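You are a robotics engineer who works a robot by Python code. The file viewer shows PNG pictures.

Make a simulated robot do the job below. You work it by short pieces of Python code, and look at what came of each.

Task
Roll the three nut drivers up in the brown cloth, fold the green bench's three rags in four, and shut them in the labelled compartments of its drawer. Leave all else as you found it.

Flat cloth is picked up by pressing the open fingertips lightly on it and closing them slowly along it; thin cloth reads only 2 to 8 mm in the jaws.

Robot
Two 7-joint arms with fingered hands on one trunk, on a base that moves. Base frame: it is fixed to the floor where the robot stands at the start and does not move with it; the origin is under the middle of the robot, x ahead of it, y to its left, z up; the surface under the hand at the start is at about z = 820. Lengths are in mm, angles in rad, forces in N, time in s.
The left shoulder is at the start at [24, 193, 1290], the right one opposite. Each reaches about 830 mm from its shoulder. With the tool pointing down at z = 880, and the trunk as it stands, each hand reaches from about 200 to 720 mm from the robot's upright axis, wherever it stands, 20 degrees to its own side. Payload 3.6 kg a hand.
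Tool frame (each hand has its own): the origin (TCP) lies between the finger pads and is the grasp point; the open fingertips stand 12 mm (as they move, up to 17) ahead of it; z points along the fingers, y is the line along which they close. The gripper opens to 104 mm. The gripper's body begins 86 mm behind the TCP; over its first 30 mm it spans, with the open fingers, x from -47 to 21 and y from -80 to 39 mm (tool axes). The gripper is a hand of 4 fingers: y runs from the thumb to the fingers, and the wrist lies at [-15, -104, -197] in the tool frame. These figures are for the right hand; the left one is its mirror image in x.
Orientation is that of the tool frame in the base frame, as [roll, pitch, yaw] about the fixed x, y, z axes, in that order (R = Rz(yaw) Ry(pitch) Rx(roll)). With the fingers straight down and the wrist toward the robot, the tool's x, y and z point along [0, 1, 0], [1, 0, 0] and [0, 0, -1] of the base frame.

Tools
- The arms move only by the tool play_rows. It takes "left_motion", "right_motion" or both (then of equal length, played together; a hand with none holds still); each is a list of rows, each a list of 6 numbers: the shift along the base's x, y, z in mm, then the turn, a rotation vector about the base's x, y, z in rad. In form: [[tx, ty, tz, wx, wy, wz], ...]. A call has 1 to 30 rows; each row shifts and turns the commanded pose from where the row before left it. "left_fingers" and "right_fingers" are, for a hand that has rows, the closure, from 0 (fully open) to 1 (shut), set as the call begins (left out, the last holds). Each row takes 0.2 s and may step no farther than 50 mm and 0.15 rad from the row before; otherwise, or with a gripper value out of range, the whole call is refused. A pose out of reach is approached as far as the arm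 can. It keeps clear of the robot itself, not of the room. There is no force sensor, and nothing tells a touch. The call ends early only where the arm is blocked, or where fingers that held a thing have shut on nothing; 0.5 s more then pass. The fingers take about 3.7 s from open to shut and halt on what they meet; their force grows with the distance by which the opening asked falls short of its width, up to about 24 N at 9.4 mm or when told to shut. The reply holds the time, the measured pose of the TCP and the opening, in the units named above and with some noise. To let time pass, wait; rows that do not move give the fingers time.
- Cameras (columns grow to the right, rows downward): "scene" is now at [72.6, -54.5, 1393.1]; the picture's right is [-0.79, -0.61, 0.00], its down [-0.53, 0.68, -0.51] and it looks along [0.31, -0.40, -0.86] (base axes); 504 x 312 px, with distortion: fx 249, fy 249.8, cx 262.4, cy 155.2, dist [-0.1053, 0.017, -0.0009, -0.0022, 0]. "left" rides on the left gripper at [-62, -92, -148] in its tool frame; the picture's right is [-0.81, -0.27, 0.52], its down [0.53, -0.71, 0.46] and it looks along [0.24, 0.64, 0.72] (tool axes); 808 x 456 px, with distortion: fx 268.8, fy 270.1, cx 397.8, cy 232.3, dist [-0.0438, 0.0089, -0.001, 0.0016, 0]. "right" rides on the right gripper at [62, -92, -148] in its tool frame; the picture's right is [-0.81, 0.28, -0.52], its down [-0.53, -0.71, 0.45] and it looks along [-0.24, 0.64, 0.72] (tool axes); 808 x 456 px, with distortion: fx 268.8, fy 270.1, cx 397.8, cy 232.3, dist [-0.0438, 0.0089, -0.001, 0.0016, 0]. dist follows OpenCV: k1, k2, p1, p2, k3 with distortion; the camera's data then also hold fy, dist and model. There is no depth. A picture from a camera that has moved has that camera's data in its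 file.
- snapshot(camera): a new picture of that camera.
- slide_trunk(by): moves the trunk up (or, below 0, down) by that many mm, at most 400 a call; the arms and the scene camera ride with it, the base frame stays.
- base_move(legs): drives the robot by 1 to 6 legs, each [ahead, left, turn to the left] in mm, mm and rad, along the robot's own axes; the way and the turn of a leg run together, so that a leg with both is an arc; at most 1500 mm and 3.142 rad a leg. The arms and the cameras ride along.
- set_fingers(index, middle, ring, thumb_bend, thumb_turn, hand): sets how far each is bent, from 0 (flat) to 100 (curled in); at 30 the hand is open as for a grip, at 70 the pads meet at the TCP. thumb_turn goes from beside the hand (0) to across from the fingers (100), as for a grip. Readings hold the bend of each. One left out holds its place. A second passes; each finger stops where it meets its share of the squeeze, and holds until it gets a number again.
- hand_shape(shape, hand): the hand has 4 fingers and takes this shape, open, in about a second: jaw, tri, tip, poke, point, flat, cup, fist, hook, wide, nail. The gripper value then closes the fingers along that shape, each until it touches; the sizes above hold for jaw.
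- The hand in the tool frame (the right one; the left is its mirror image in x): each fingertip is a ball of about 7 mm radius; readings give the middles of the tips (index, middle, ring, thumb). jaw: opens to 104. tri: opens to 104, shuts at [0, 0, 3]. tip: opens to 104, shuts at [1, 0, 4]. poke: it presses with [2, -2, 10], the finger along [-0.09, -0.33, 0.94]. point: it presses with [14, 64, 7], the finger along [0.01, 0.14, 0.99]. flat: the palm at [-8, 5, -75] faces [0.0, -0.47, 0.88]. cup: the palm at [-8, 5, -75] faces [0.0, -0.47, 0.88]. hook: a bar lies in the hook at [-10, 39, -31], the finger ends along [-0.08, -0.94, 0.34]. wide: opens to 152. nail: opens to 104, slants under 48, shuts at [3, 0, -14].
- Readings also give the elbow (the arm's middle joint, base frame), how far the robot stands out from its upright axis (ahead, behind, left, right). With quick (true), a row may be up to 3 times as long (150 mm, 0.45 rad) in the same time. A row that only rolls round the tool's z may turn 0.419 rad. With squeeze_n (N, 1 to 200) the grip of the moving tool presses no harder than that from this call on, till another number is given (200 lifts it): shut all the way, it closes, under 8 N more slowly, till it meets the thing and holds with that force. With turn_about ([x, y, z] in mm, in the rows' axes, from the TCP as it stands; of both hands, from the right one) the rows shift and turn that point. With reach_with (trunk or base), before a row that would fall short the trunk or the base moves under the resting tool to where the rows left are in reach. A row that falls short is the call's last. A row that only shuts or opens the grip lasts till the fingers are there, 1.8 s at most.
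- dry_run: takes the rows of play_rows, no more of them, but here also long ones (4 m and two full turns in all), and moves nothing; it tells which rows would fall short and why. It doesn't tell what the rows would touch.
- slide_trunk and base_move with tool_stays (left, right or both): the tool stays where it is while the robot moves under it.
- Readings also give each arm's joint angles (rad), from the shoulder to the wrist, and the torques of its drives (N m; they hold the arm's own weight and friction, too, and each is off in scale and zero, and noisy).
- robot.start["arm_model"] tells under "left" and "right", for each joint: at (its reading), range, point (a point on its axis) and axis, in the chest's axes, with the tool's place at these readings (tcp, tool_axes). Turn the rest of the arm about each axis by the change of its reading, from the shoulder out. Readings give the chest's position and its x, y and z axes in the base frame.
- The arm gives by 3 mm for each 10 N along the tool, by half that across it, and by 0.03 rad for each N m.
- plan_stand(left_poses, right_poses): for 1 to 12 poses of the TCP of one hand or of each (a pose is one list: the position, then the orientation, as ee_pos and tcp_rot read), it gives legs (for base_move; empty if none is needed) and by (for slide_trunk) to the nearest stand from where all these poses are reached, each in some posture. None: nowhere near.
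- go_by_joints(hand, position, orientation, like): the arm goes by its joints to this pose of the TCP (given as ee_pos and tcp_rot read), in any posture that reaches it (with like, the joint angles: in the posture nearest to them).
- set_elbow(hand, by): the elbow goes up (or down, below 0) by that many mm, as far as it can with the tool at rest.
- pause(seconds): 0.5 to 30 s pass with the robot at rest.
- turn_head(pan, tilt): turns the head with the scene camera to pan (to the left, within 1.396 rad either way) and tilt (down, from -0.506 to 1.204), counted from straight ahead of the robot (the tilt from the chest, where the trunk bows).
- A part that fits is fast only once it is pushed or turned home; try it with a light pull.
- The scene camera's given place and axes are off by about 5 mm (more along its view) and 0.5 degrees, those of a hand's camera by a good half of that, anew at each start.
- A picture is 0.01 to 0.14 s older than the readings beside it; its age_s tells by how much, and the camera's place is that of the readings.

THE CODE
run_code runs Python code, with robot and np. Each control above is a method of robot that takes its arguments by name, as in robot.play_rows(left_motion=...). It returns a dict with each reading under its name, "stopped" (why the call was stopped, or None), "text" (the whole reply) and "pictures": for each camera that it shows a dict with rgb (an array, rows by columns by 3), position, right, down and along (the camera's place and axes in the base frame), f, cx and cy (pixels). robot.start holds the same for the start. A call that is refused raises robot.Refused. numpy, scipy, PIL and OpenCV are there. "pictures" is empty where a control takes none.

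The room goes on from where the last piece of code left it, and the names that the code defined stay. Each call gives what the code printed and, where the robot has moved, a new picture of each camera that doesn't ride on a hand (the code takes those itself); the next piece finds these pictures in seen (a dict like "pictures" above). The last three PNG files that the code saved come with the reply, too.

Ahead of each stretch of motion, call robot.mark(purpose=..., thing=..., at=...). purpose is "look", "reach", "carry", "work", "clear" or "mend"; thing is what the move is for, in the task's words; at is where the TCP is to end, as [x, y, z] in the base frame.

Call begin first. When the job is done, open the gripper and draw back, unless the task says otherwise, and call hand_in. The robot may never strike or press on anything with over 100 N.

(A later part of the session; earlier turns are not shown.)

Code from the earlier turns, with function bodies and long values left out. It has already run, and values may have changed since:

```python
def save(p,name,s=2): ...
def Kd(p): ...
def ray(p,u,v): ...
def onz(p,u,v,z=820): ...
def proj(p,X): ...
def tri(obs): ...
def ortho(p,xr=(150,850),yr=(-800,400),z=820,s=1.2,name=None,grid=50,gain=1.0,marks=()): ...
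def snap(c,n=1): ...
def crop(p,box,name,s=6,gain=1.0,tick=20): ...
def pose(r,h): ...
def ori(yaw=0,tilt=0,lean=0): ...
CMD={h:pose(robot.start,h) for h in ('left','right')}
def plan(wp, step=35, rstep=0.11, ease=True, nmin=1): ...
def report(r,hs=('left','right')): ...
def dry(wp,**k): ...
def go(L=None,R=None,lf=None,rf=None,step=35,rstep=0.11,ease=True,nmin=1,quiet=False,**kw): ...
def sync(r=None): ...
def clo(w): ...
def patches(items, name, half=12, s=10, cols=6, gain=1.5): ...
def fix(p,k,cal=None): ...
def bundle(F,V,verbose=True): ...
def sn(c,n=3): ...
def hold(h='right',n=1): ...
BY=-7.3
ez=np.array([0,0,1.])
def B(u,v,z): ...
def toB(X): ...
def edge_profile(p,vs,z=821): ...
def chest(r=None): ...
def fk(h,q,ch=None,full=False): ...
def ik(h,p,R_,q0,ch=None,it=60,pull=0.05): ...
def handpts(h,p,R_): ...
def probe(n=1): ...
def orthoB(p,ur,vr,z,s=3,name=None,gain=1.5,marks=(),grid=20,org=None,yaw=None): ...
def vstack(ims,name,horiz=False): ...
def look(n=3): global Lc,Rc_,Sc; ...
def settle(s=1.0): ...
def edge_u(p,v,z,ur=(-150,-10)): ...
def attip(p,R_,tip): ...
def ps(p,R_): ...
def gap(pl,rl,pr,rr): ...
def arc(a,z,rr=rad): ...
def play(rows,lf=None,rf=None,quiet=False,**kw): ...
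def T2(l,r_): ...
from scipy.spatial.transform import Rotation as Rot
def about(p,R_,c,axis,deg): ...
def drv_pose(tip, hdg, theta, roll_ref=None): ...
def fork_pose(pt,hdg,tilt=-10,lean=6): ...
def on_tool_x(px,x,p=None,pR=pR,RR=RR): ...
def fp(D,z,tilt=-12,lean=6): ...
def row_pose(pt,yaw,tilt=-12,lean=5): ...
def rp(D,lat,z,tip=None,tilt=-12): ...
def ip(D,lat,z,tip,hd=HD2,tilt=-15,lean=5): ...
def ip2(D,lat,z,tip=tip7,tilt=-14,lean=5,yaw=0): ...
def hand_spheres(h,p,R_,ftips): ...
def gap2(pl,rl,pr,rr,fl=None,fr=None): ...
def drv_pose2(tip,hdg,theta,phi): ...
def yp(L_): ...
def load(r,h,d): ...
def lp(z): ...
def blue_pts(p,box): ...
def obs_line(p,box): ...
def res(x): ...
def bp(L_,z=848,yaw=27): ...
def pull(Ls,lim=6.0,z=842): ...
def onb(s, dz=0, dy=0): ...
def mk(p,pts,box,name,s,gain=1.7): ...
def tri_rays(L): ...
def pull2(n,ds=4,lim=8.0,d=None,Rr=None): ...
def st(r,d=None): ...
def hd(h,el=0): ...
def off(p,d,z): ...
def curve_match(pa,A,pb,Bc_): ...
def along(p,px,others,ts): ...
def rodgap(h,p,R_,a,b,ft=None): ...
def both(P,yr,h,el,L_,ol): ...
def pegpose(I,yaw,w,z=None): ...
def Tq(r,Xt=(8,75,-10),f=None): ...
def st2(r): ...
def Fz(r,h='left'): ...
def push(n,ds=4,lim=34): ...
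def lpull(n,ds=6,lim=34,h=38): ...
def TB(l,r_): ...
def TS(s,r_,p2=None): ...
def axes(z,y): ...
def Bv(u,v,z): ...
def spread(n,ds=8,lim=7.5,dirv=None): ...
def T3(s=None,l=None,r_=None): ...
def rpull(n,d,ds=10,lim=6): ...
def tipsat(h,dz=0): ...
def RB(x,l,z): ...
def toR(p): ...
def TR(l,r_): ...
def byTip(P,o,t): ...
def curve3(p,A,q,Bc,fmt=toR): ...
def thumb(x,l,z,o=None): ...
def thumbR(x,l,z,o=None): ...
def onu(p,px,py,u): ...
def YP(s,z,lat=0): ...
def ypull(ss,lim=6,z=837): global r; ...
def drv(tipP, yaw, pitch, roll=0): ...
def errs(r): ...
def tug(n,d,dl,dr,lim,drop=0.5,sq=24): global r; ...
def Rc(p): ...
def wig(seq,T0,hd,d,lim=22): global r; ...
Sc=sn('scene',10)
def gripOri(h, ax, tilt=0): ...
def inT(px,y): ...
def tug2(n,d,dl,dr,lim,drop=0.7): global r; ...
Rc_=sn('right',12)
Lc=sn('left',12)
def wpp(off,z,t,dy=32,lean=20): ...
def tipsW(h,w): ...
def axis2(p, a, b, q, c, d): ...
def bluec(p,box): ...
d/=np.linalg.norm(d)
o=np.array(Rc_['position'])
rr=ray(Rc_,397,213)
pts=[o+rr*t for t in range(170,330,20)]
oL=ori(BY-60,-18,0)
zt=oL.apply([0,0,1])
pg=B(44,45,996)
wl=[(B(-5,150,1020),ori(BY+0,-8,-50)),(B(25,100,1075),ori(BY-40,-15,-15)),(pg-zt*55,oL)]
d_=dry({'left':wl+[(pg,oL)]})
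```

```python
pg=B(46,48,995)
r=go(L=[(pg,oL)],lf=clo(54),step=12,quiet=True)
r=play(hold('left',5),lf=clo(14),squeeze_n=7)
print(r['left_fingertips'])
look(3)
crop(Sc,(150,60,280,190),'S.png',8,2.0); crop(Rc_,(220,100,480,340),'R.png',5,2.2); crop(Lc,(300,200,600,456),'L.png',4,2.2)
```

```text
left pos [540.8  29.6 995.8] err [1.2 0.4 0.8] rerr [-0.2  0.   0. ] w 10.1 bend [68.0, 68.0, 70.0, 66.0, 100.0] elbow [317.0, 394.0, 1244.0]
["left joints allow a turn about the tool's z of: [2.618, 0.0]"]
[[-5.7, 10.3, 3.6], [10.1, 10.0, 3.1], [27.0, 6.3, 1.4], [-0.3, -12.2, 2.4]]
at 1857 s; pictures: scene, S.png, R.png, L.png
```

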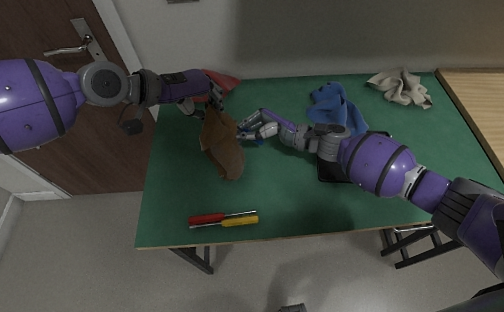

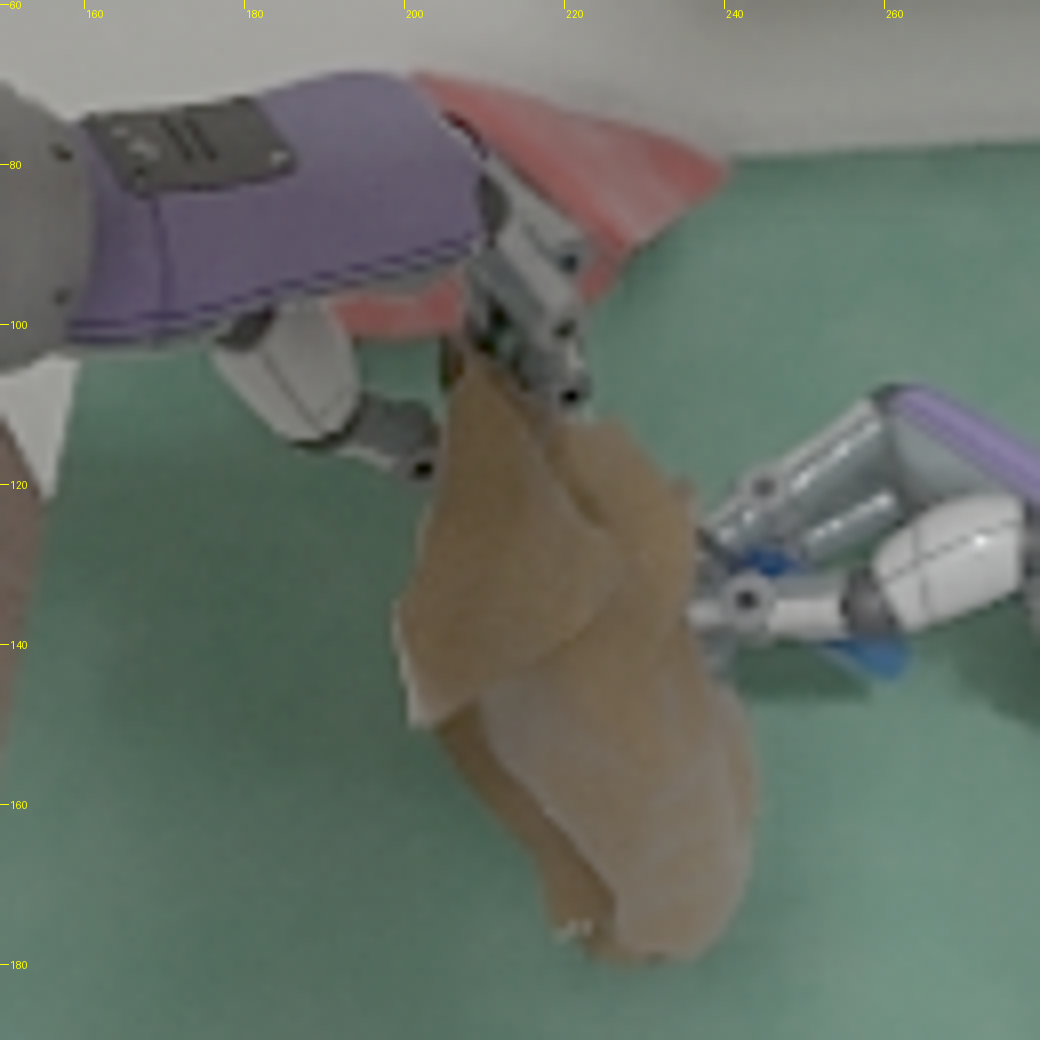

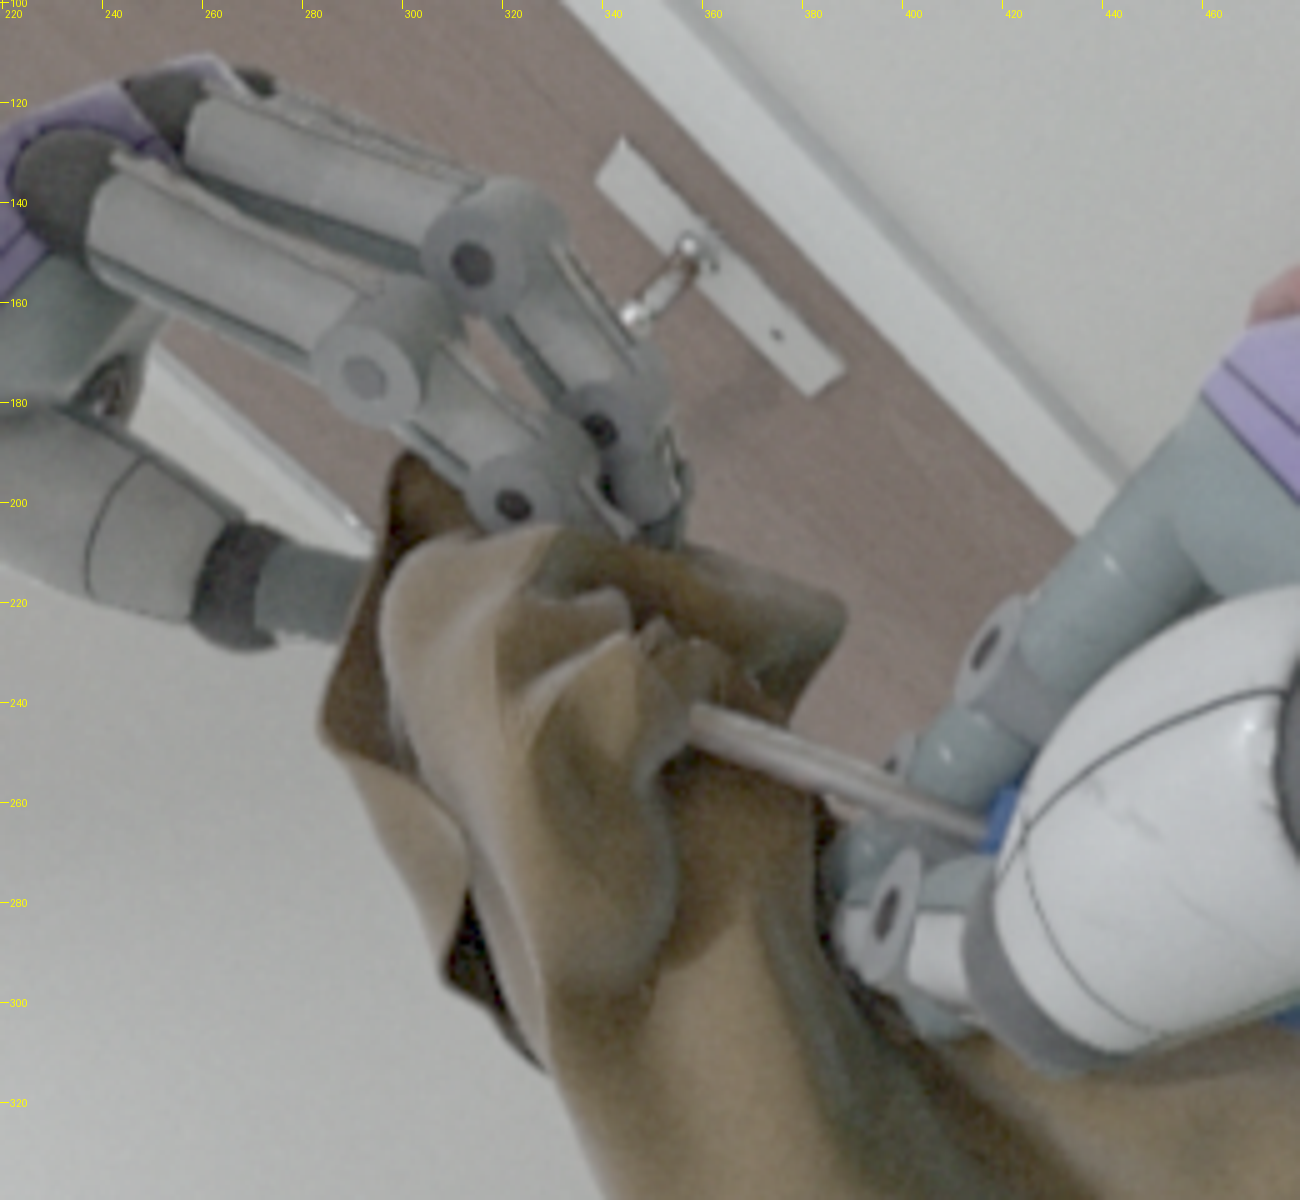

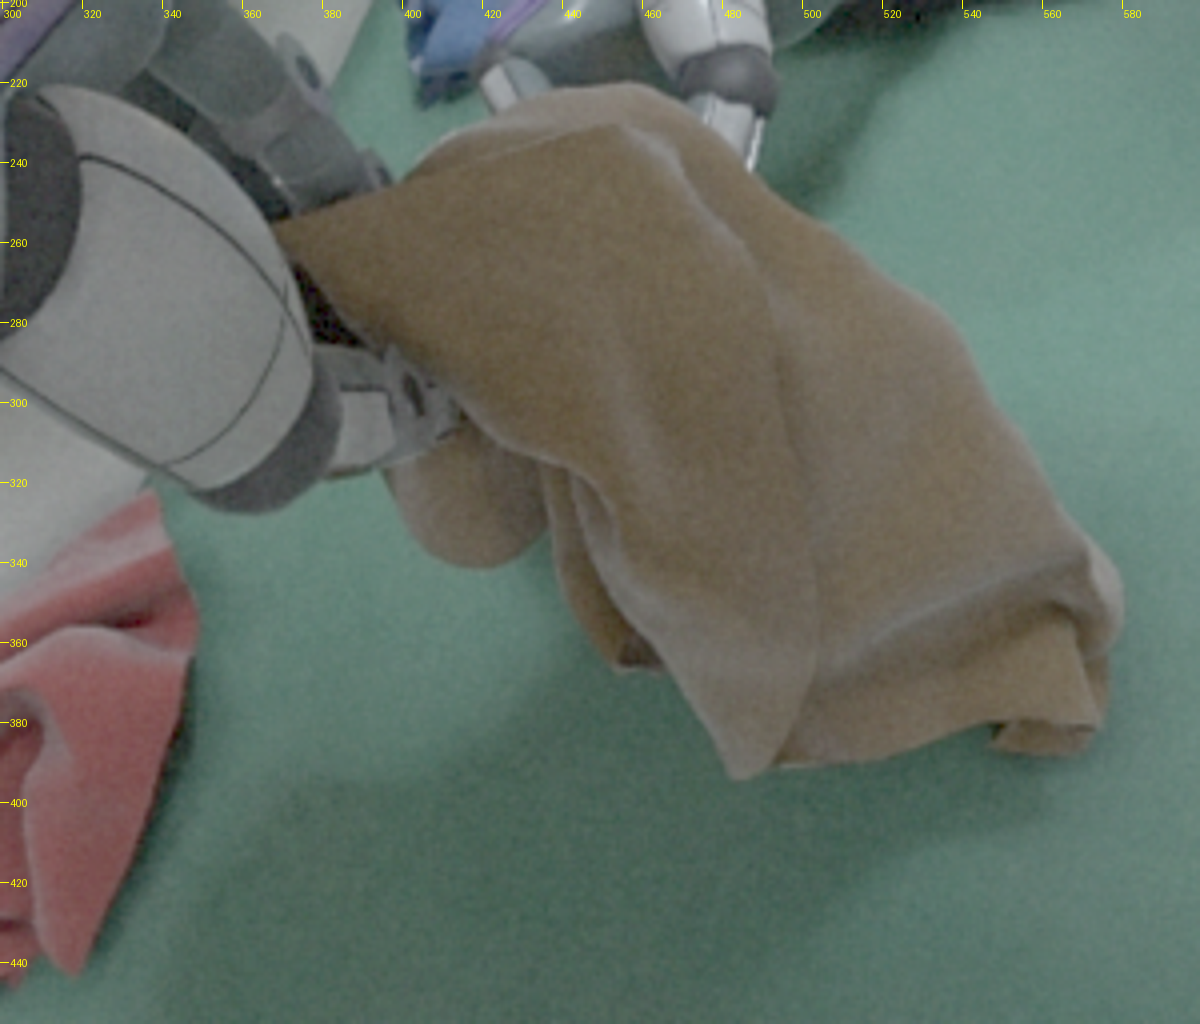

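```python
r=play(hold('left',4),lf=clo(52),squeeze_n=24,quiet=True)
oL2=ori(BY-35,-12,0); pg=B(32,43,994)
wl=[(CMD['left'][0]+ez*30+Bv(-3,6,0),oL),(pg+ez*35+Bv(-6,4,0),oL2),(pg,oL2)]
d_=dry({'left':wl}); print(gap2(pg,oL2,*CMD['right']))
if 'every row' in d_['text']:
    r=go(L=wl,step=12,quiet=True)
    r=play(hold('left',5),lf=clo(14),squeeze_n=7)
print(r['left_fingertips'])
look(3)
crop(Sc,(150,60,280,190),'S.png',8,2.0); crop(Rc_,(220,100,480,340),'R.png',5,2.2); crop(Lc,(300,200,600,456),'L.png',4,2.2)
```

```text
dry 7 every row is in reach
left fingertips at the last pose, as now bent (base frame): [[547.0, 0.0, 997.0], [558.0, 13.0, 997.0], [569.0, 24.0, 1001.0], [502.0, 49.0, 984.0]]
(np.float64(40.7), 0, 1)
left pos [526.1  26.9 994.3] err [1.  0.9 0.3] rerr [-0.1  0.1  0.2] w 13.7 bend [68.0, 67.0, 69.0, 65.0, 100.0] elbow [318.0, 392.0, 1236.0]
["left joints allow a turn about the tool's z of: [0.349, -2.443]"]
[[-5.9, 10.9, 3.3], [11.1, 10.1, 3.7], [27.6, 9.2, 0.2], [-0.9, -8.7, 1.5]]
at 1866 s; pictures: scene, S.png, R.png, L.png
```

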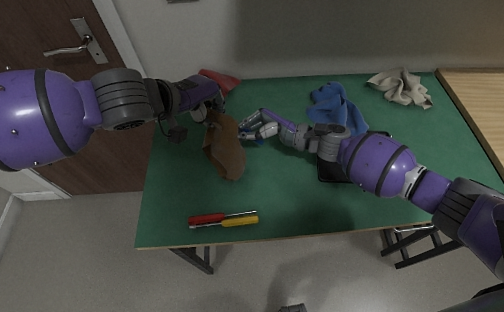

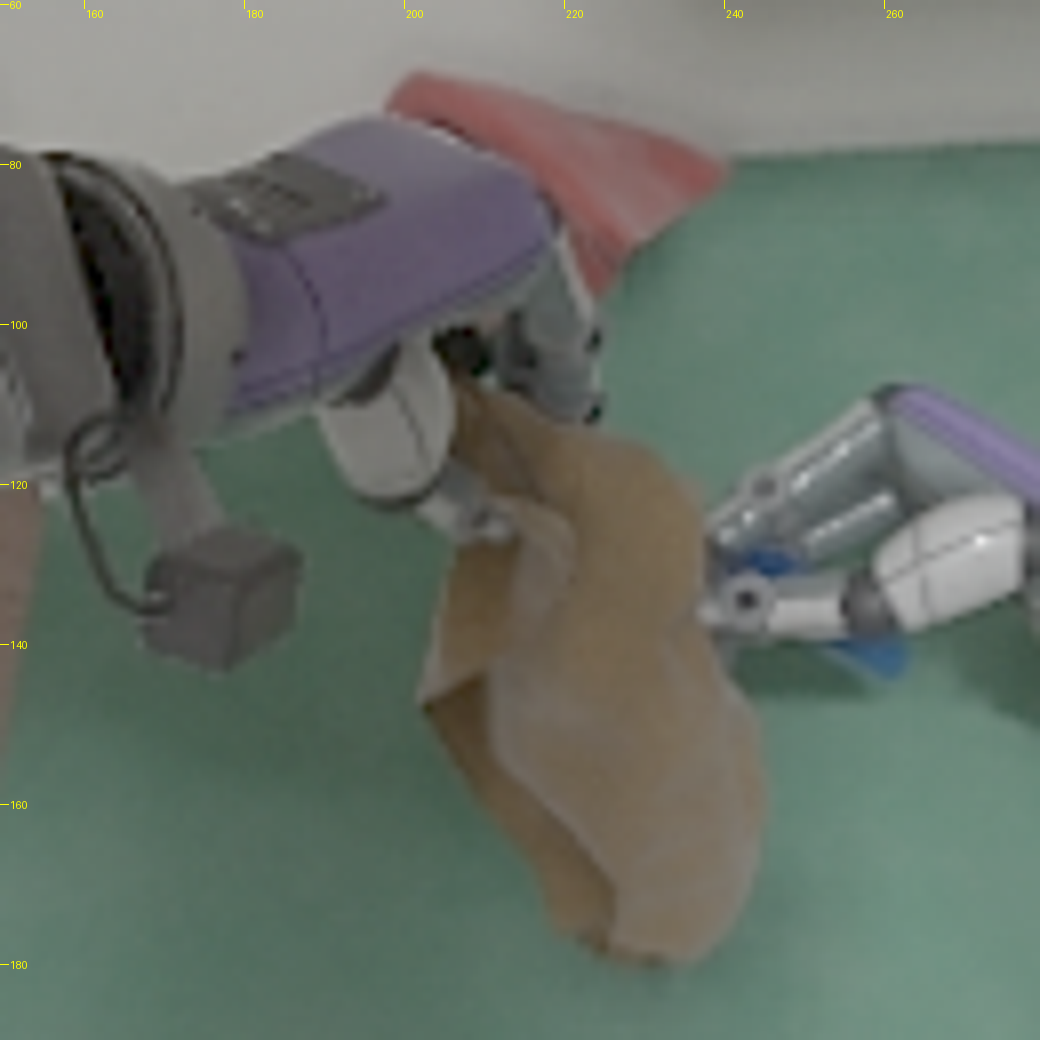

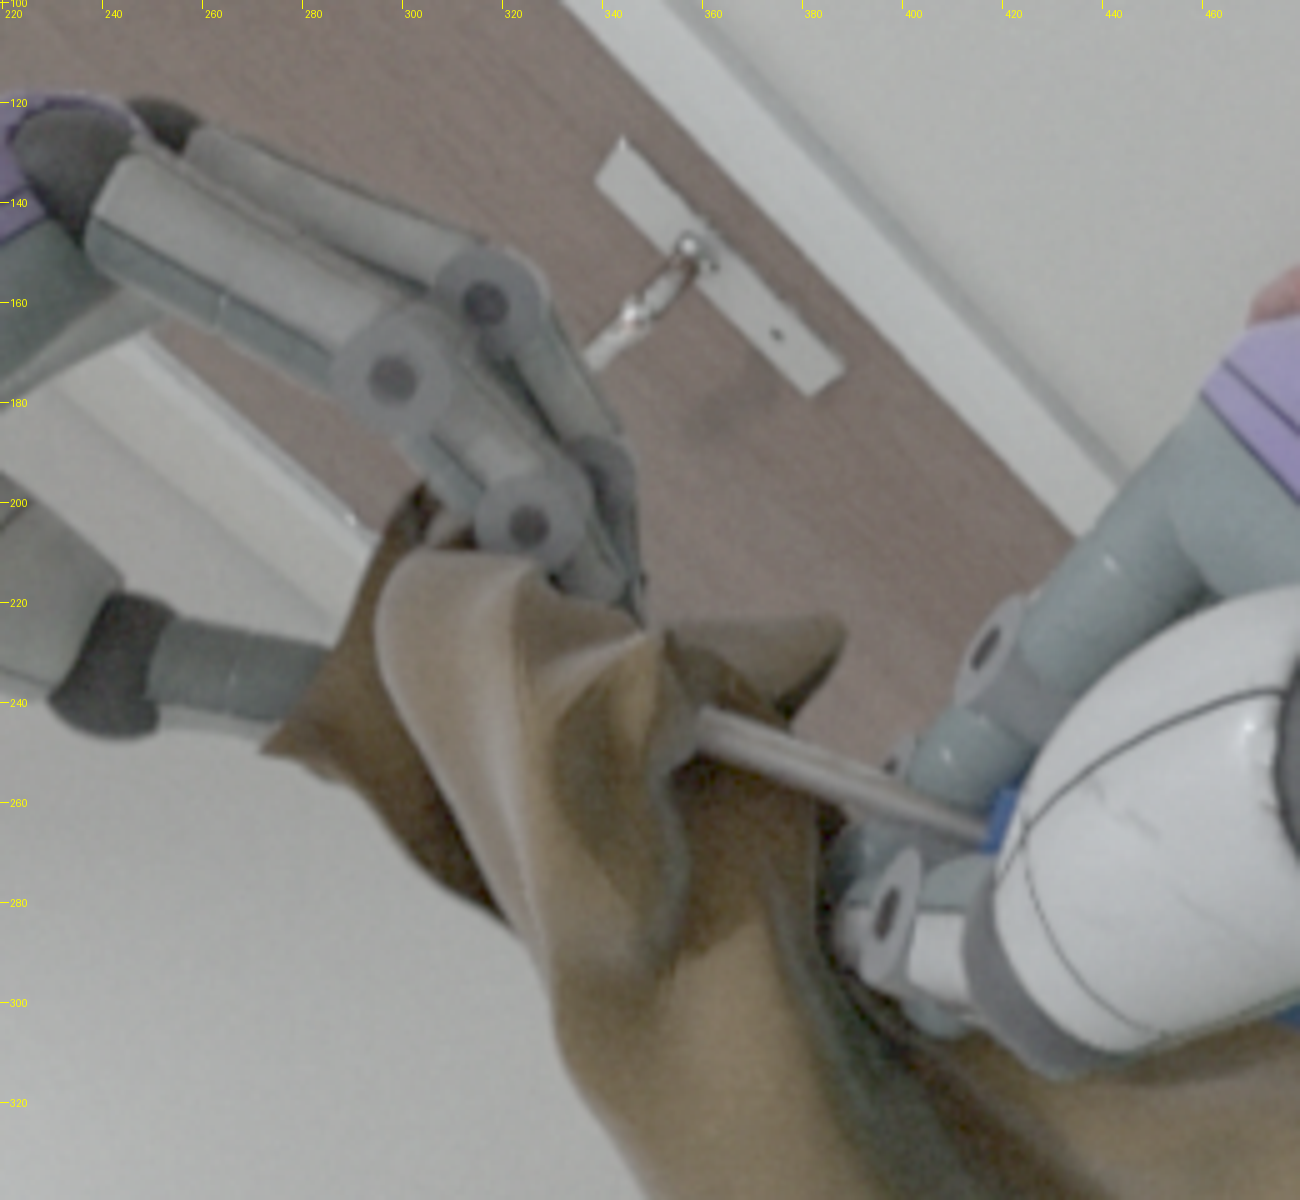

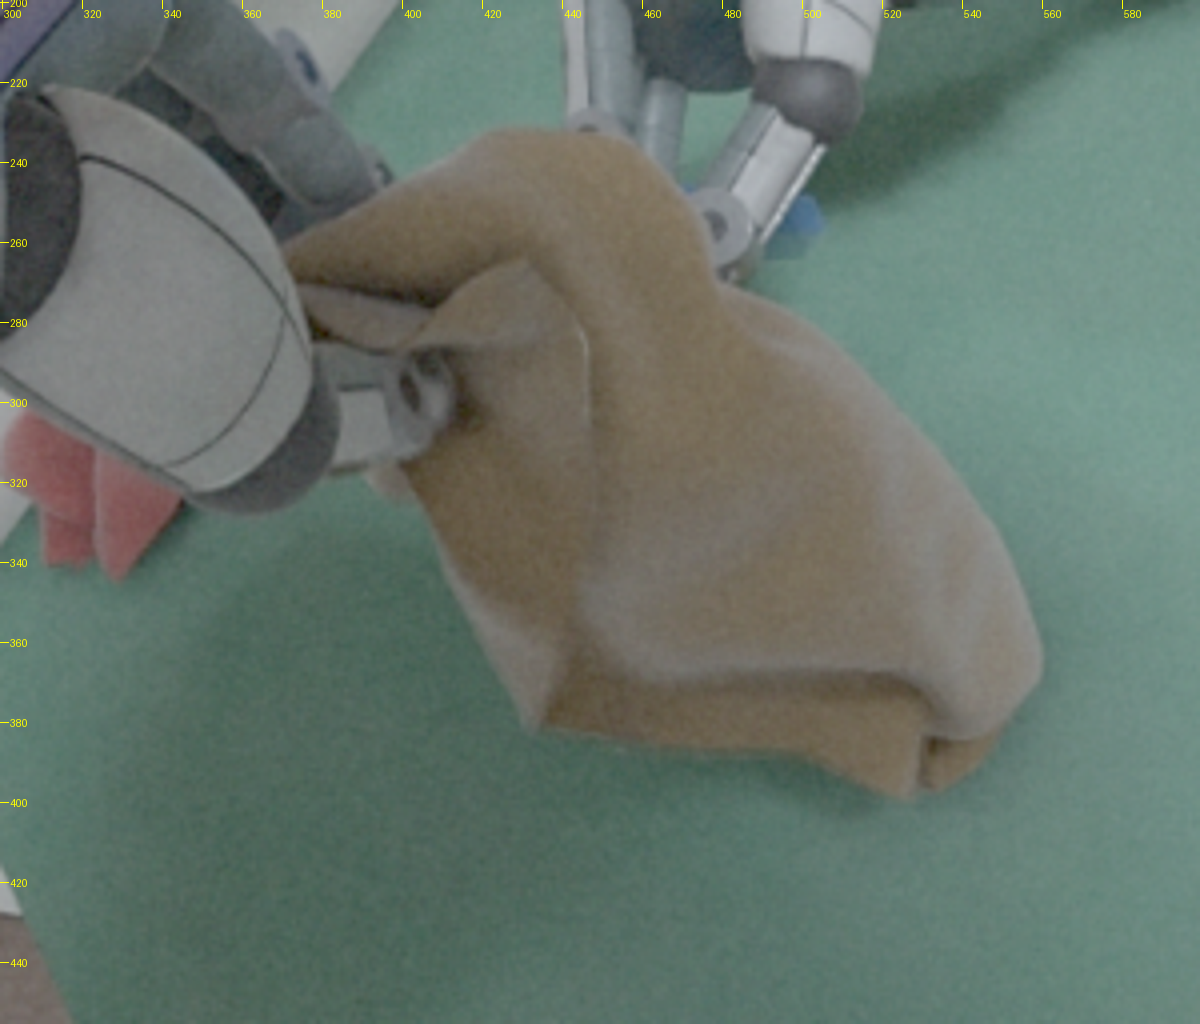

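```python
r=play(hold('left',3),lf=1,squeeze_n=24)
print(r['left_fingertips'])
robot.mark(purpose='mend',thing='blue nut driver, drawn out of the brown cloth',at=(CMD['right'][0]+d*120).tolist())
zt=-d; yt=Bv(np.cos(np.radians(-40)),np.sin(np.radians(-40)),0); yt-=zt*(zt@yt); yt/=np.linalg.norm(yt)
oL=Rot.from_matrix(np.c_[np.cross(yt,zt),yt,zt])
pL=CMD['right'][0]+d*105
print(toB(pL))
wl=[(B(27,44,1012),oL2),(pL,oL)]
d_=dry({'left':wl+[(pL+d*110,oL)]})
if 'every row' in d_['text']:
    r=go(L=wl,step=10); print(errs(r))
    tug2(8,d,6,1,9,drop=0.6)
print(np.linalg.norm(CMD['left'][0]-CMD['right'][0]),r['right_fingertips'],r['left_fingertips'])
look(2)
crop(Sc,(130,30,290,200),'S.png',7,1.9); crop(Rc_,(160,100,500,400),'R.png',4,2.0); crop(Lc,(300,200,600,456),'L.png',4,2.0)
```

```text
left pos [526.   26.8 994.1] err [0.9 0.8 0.1] rerr [-0.1  0.1  0.2] w 0.0 bend [70.0, 70.0, 71.0, 71.0, 100.0] elbow [318.0, 391.0, 1236.0]
["left joints allow a turn about the tool's z of: [0.349, -2.443]"]
[[-13.3, 4.1, 4.5], [10.4, 6.8, 3.8], [26.6, 1.7, 1.2], [-0.1, -4.9, 2.4]]
[  16.81165525   40.43229773 1033.42029847]
dry 7 every row is in reach
left fingertips at the last pose, as now bent (base frame): [[499.0, 53.0, 1137.0], [515.0, 66.0, 1133.0], [522.0, 82.0, 1131.0], [499.0, 67.0, 1134.0]]
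left pos [ 510.5   26.1 1032.1] err [ 0.8  0.7 -1.3] rerr [ 0.1 -0.   0.1] w 0.0 bend [69.0, 69.0, 71.0, 71.0, 100.0] elbow [297.0, 418.0, 1256.0]
["left joints allow a turn about the tool's z of: [0.175, -2.443]"]
(array([ 0.6877588 ,  0.82567736, -1.32029847]), array([-1.86171384,  1.18580295,  2.8470908 ]))
0 e 6.8 thumb [1.2, -0.6, 0.2] idx [7.4, 4.6, 4.5] [69.0, 69.0, 71.0, 71.0] -0.75 None
1 e 9.6 thumb [1.2, -0.6, 0.2] idx [7.4, 4.6, 4.5] [69.0, 69.0, 71.0, 71.0] -0.73 None
119.00000000000023 [[7.4, 4.6, 4.5], [-8.4, -4.2, 1.2], [-26.7, -1.6, -0.7], [1.2, -0.6, 0.2]] [[-7.1, 6.7, 3.2], [12.0, 7.8, 5.1], [26.7, -0.2, 0.6], [1.8, -2.9, 1.4]]
at 1871 s; pictures: scene, S.png, R.png, L.png
```

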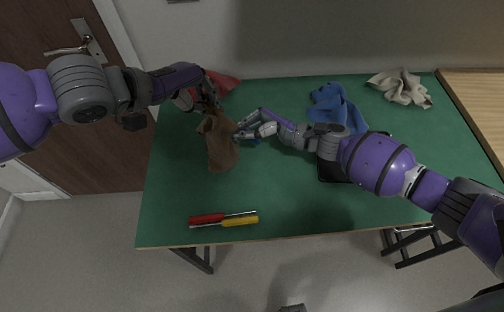

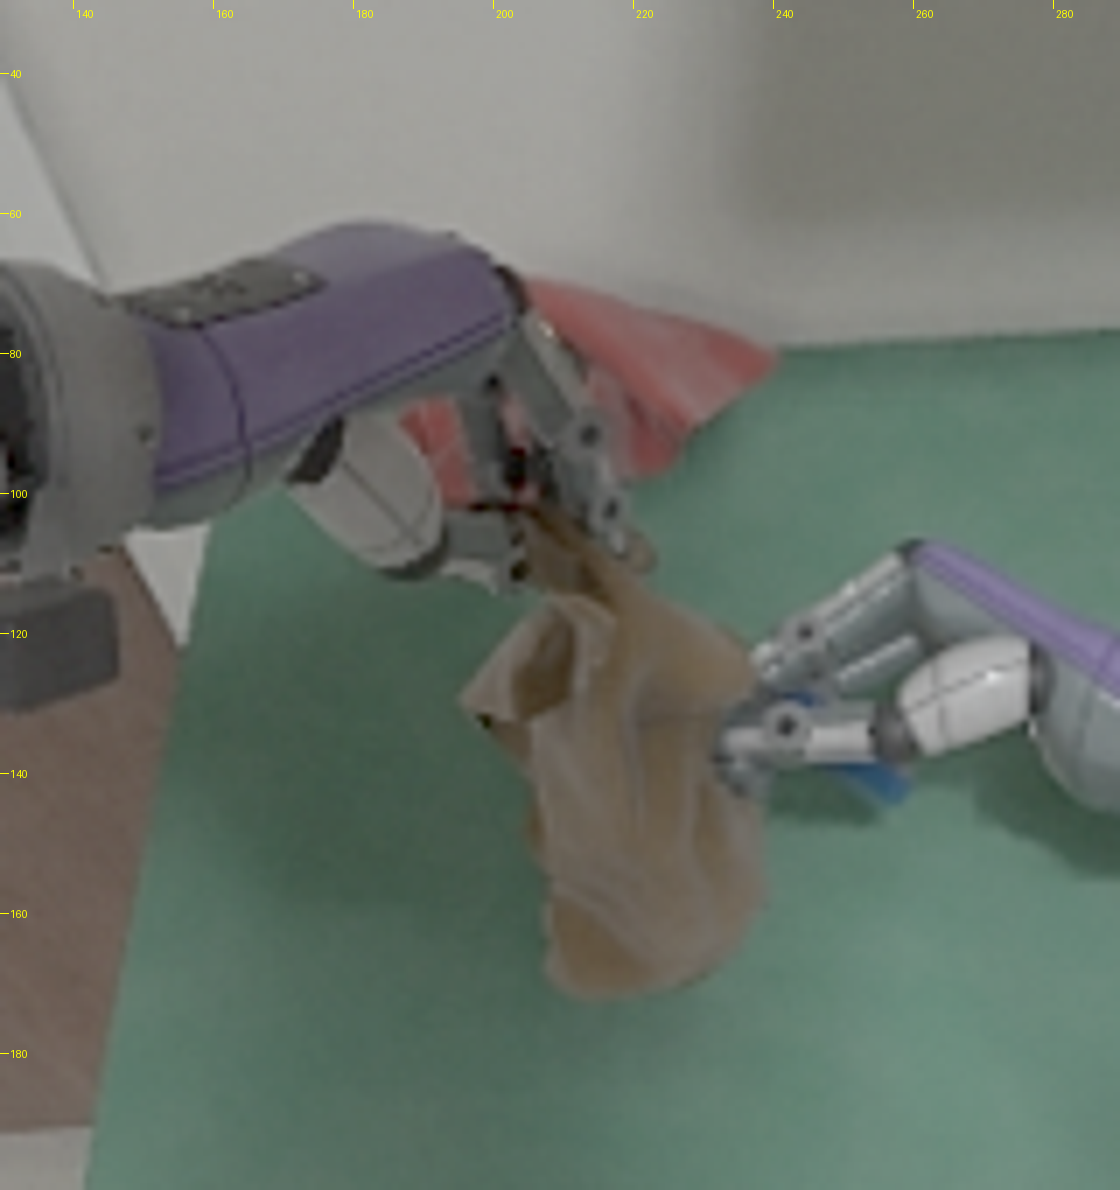

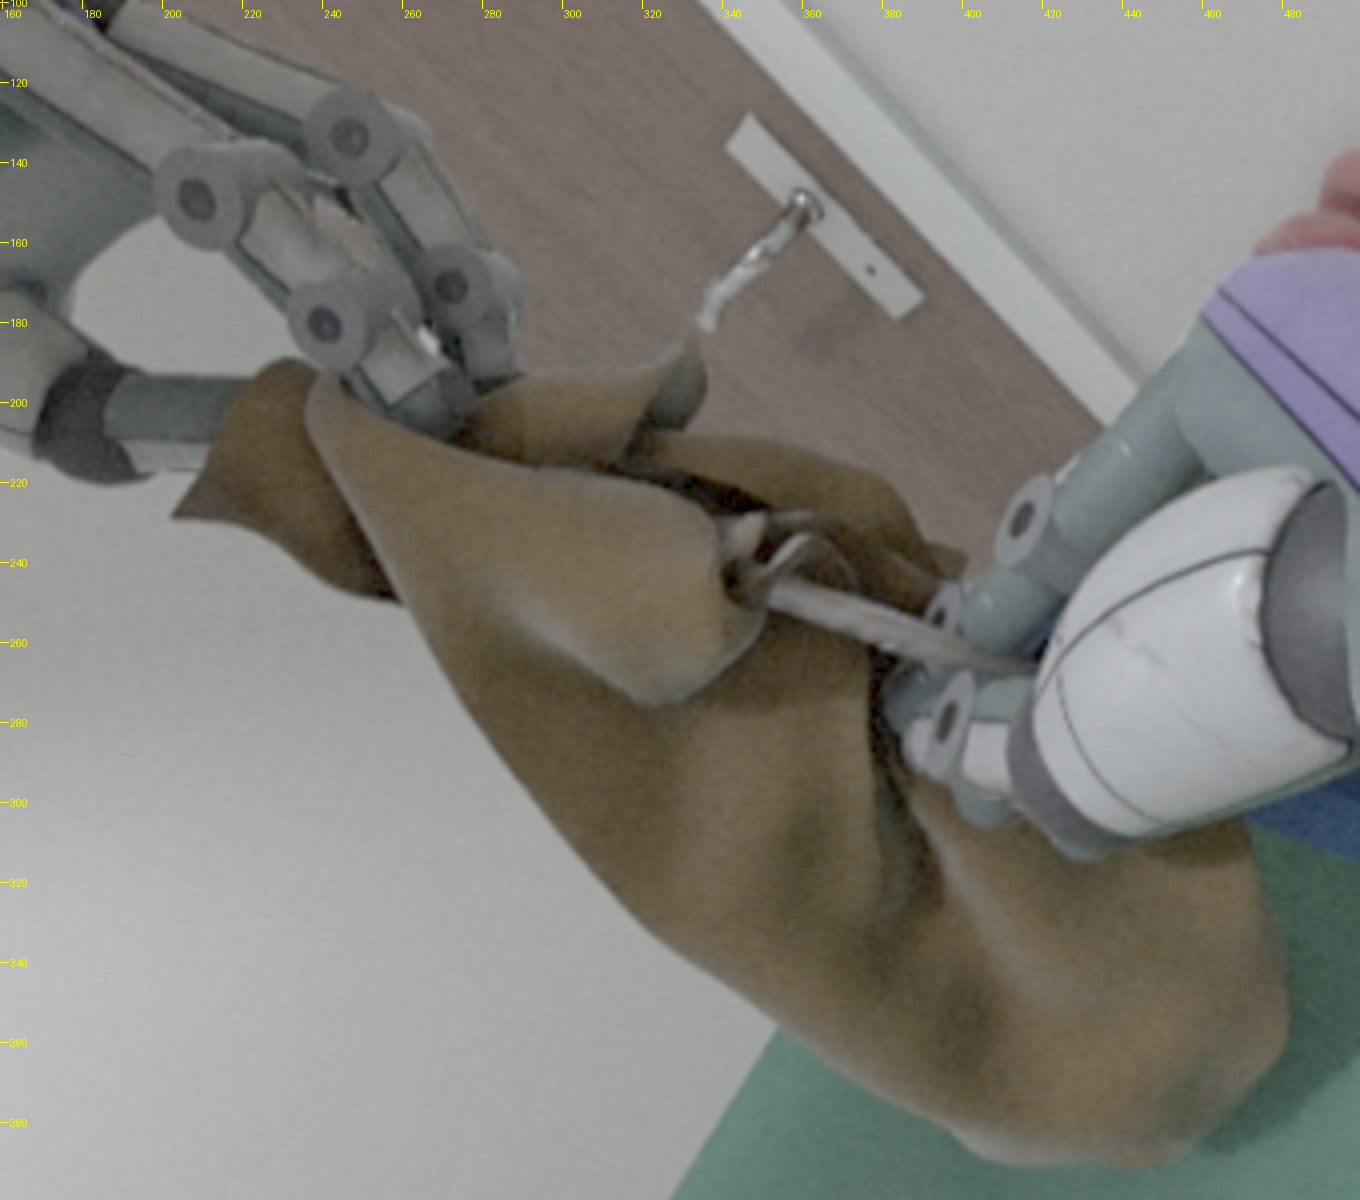

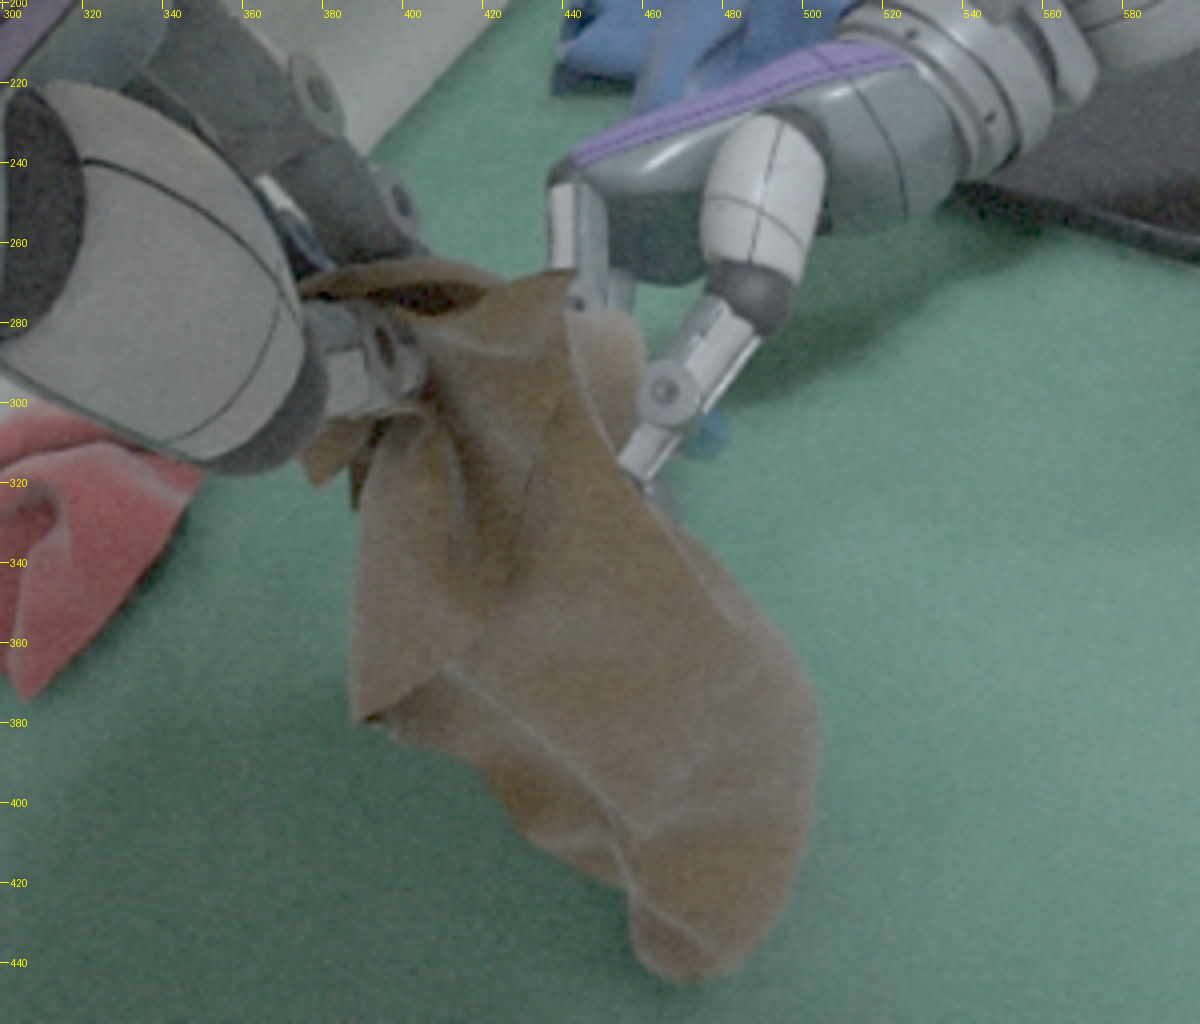

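```python
tug2(14,d,4,1,36,drop=0.7)
print(np.linalg.norm(CMD['left'][0]-CMD['right'][0]),r['right_fingertips'],r['left_fingertips'])
look(2)
crop(Sc,(130,30,290,200),'S.png',7,1.9); crop(Rc_,(100,60,500,400),'R.png',4,2.0); crop(Lc,(300,200,600,456),'L.png',4,2.0)
```

```text
0 e 11.0 thumb [2.8, -0.2, 0.8] idx [7.4, 4.6, 4.5] [69.0, 69.0, 71.0, 72.0] -1.09 None
1 e 5.7 thumb [1.1, 0.3, 1.4] idx [7.4, 4.6, 4.5] [69.0, 69.0, 71.0, 72.0] -0.3 None
129.0000000000003 [[7.4, 4.6, 4.5], [-8.4, -4.2, 1.2], [-27.1, -3.2, -0.9], [1.1, 0.3, 1.4]] [[-7.1, 6.7, 3.2], [12.7, 8.1, 5.0], [26.7, -0.2, 0.6], [1.8, -2.9, 1.4]]
at 1874 s; pictures: scene, S.png, R.png, L.png
```

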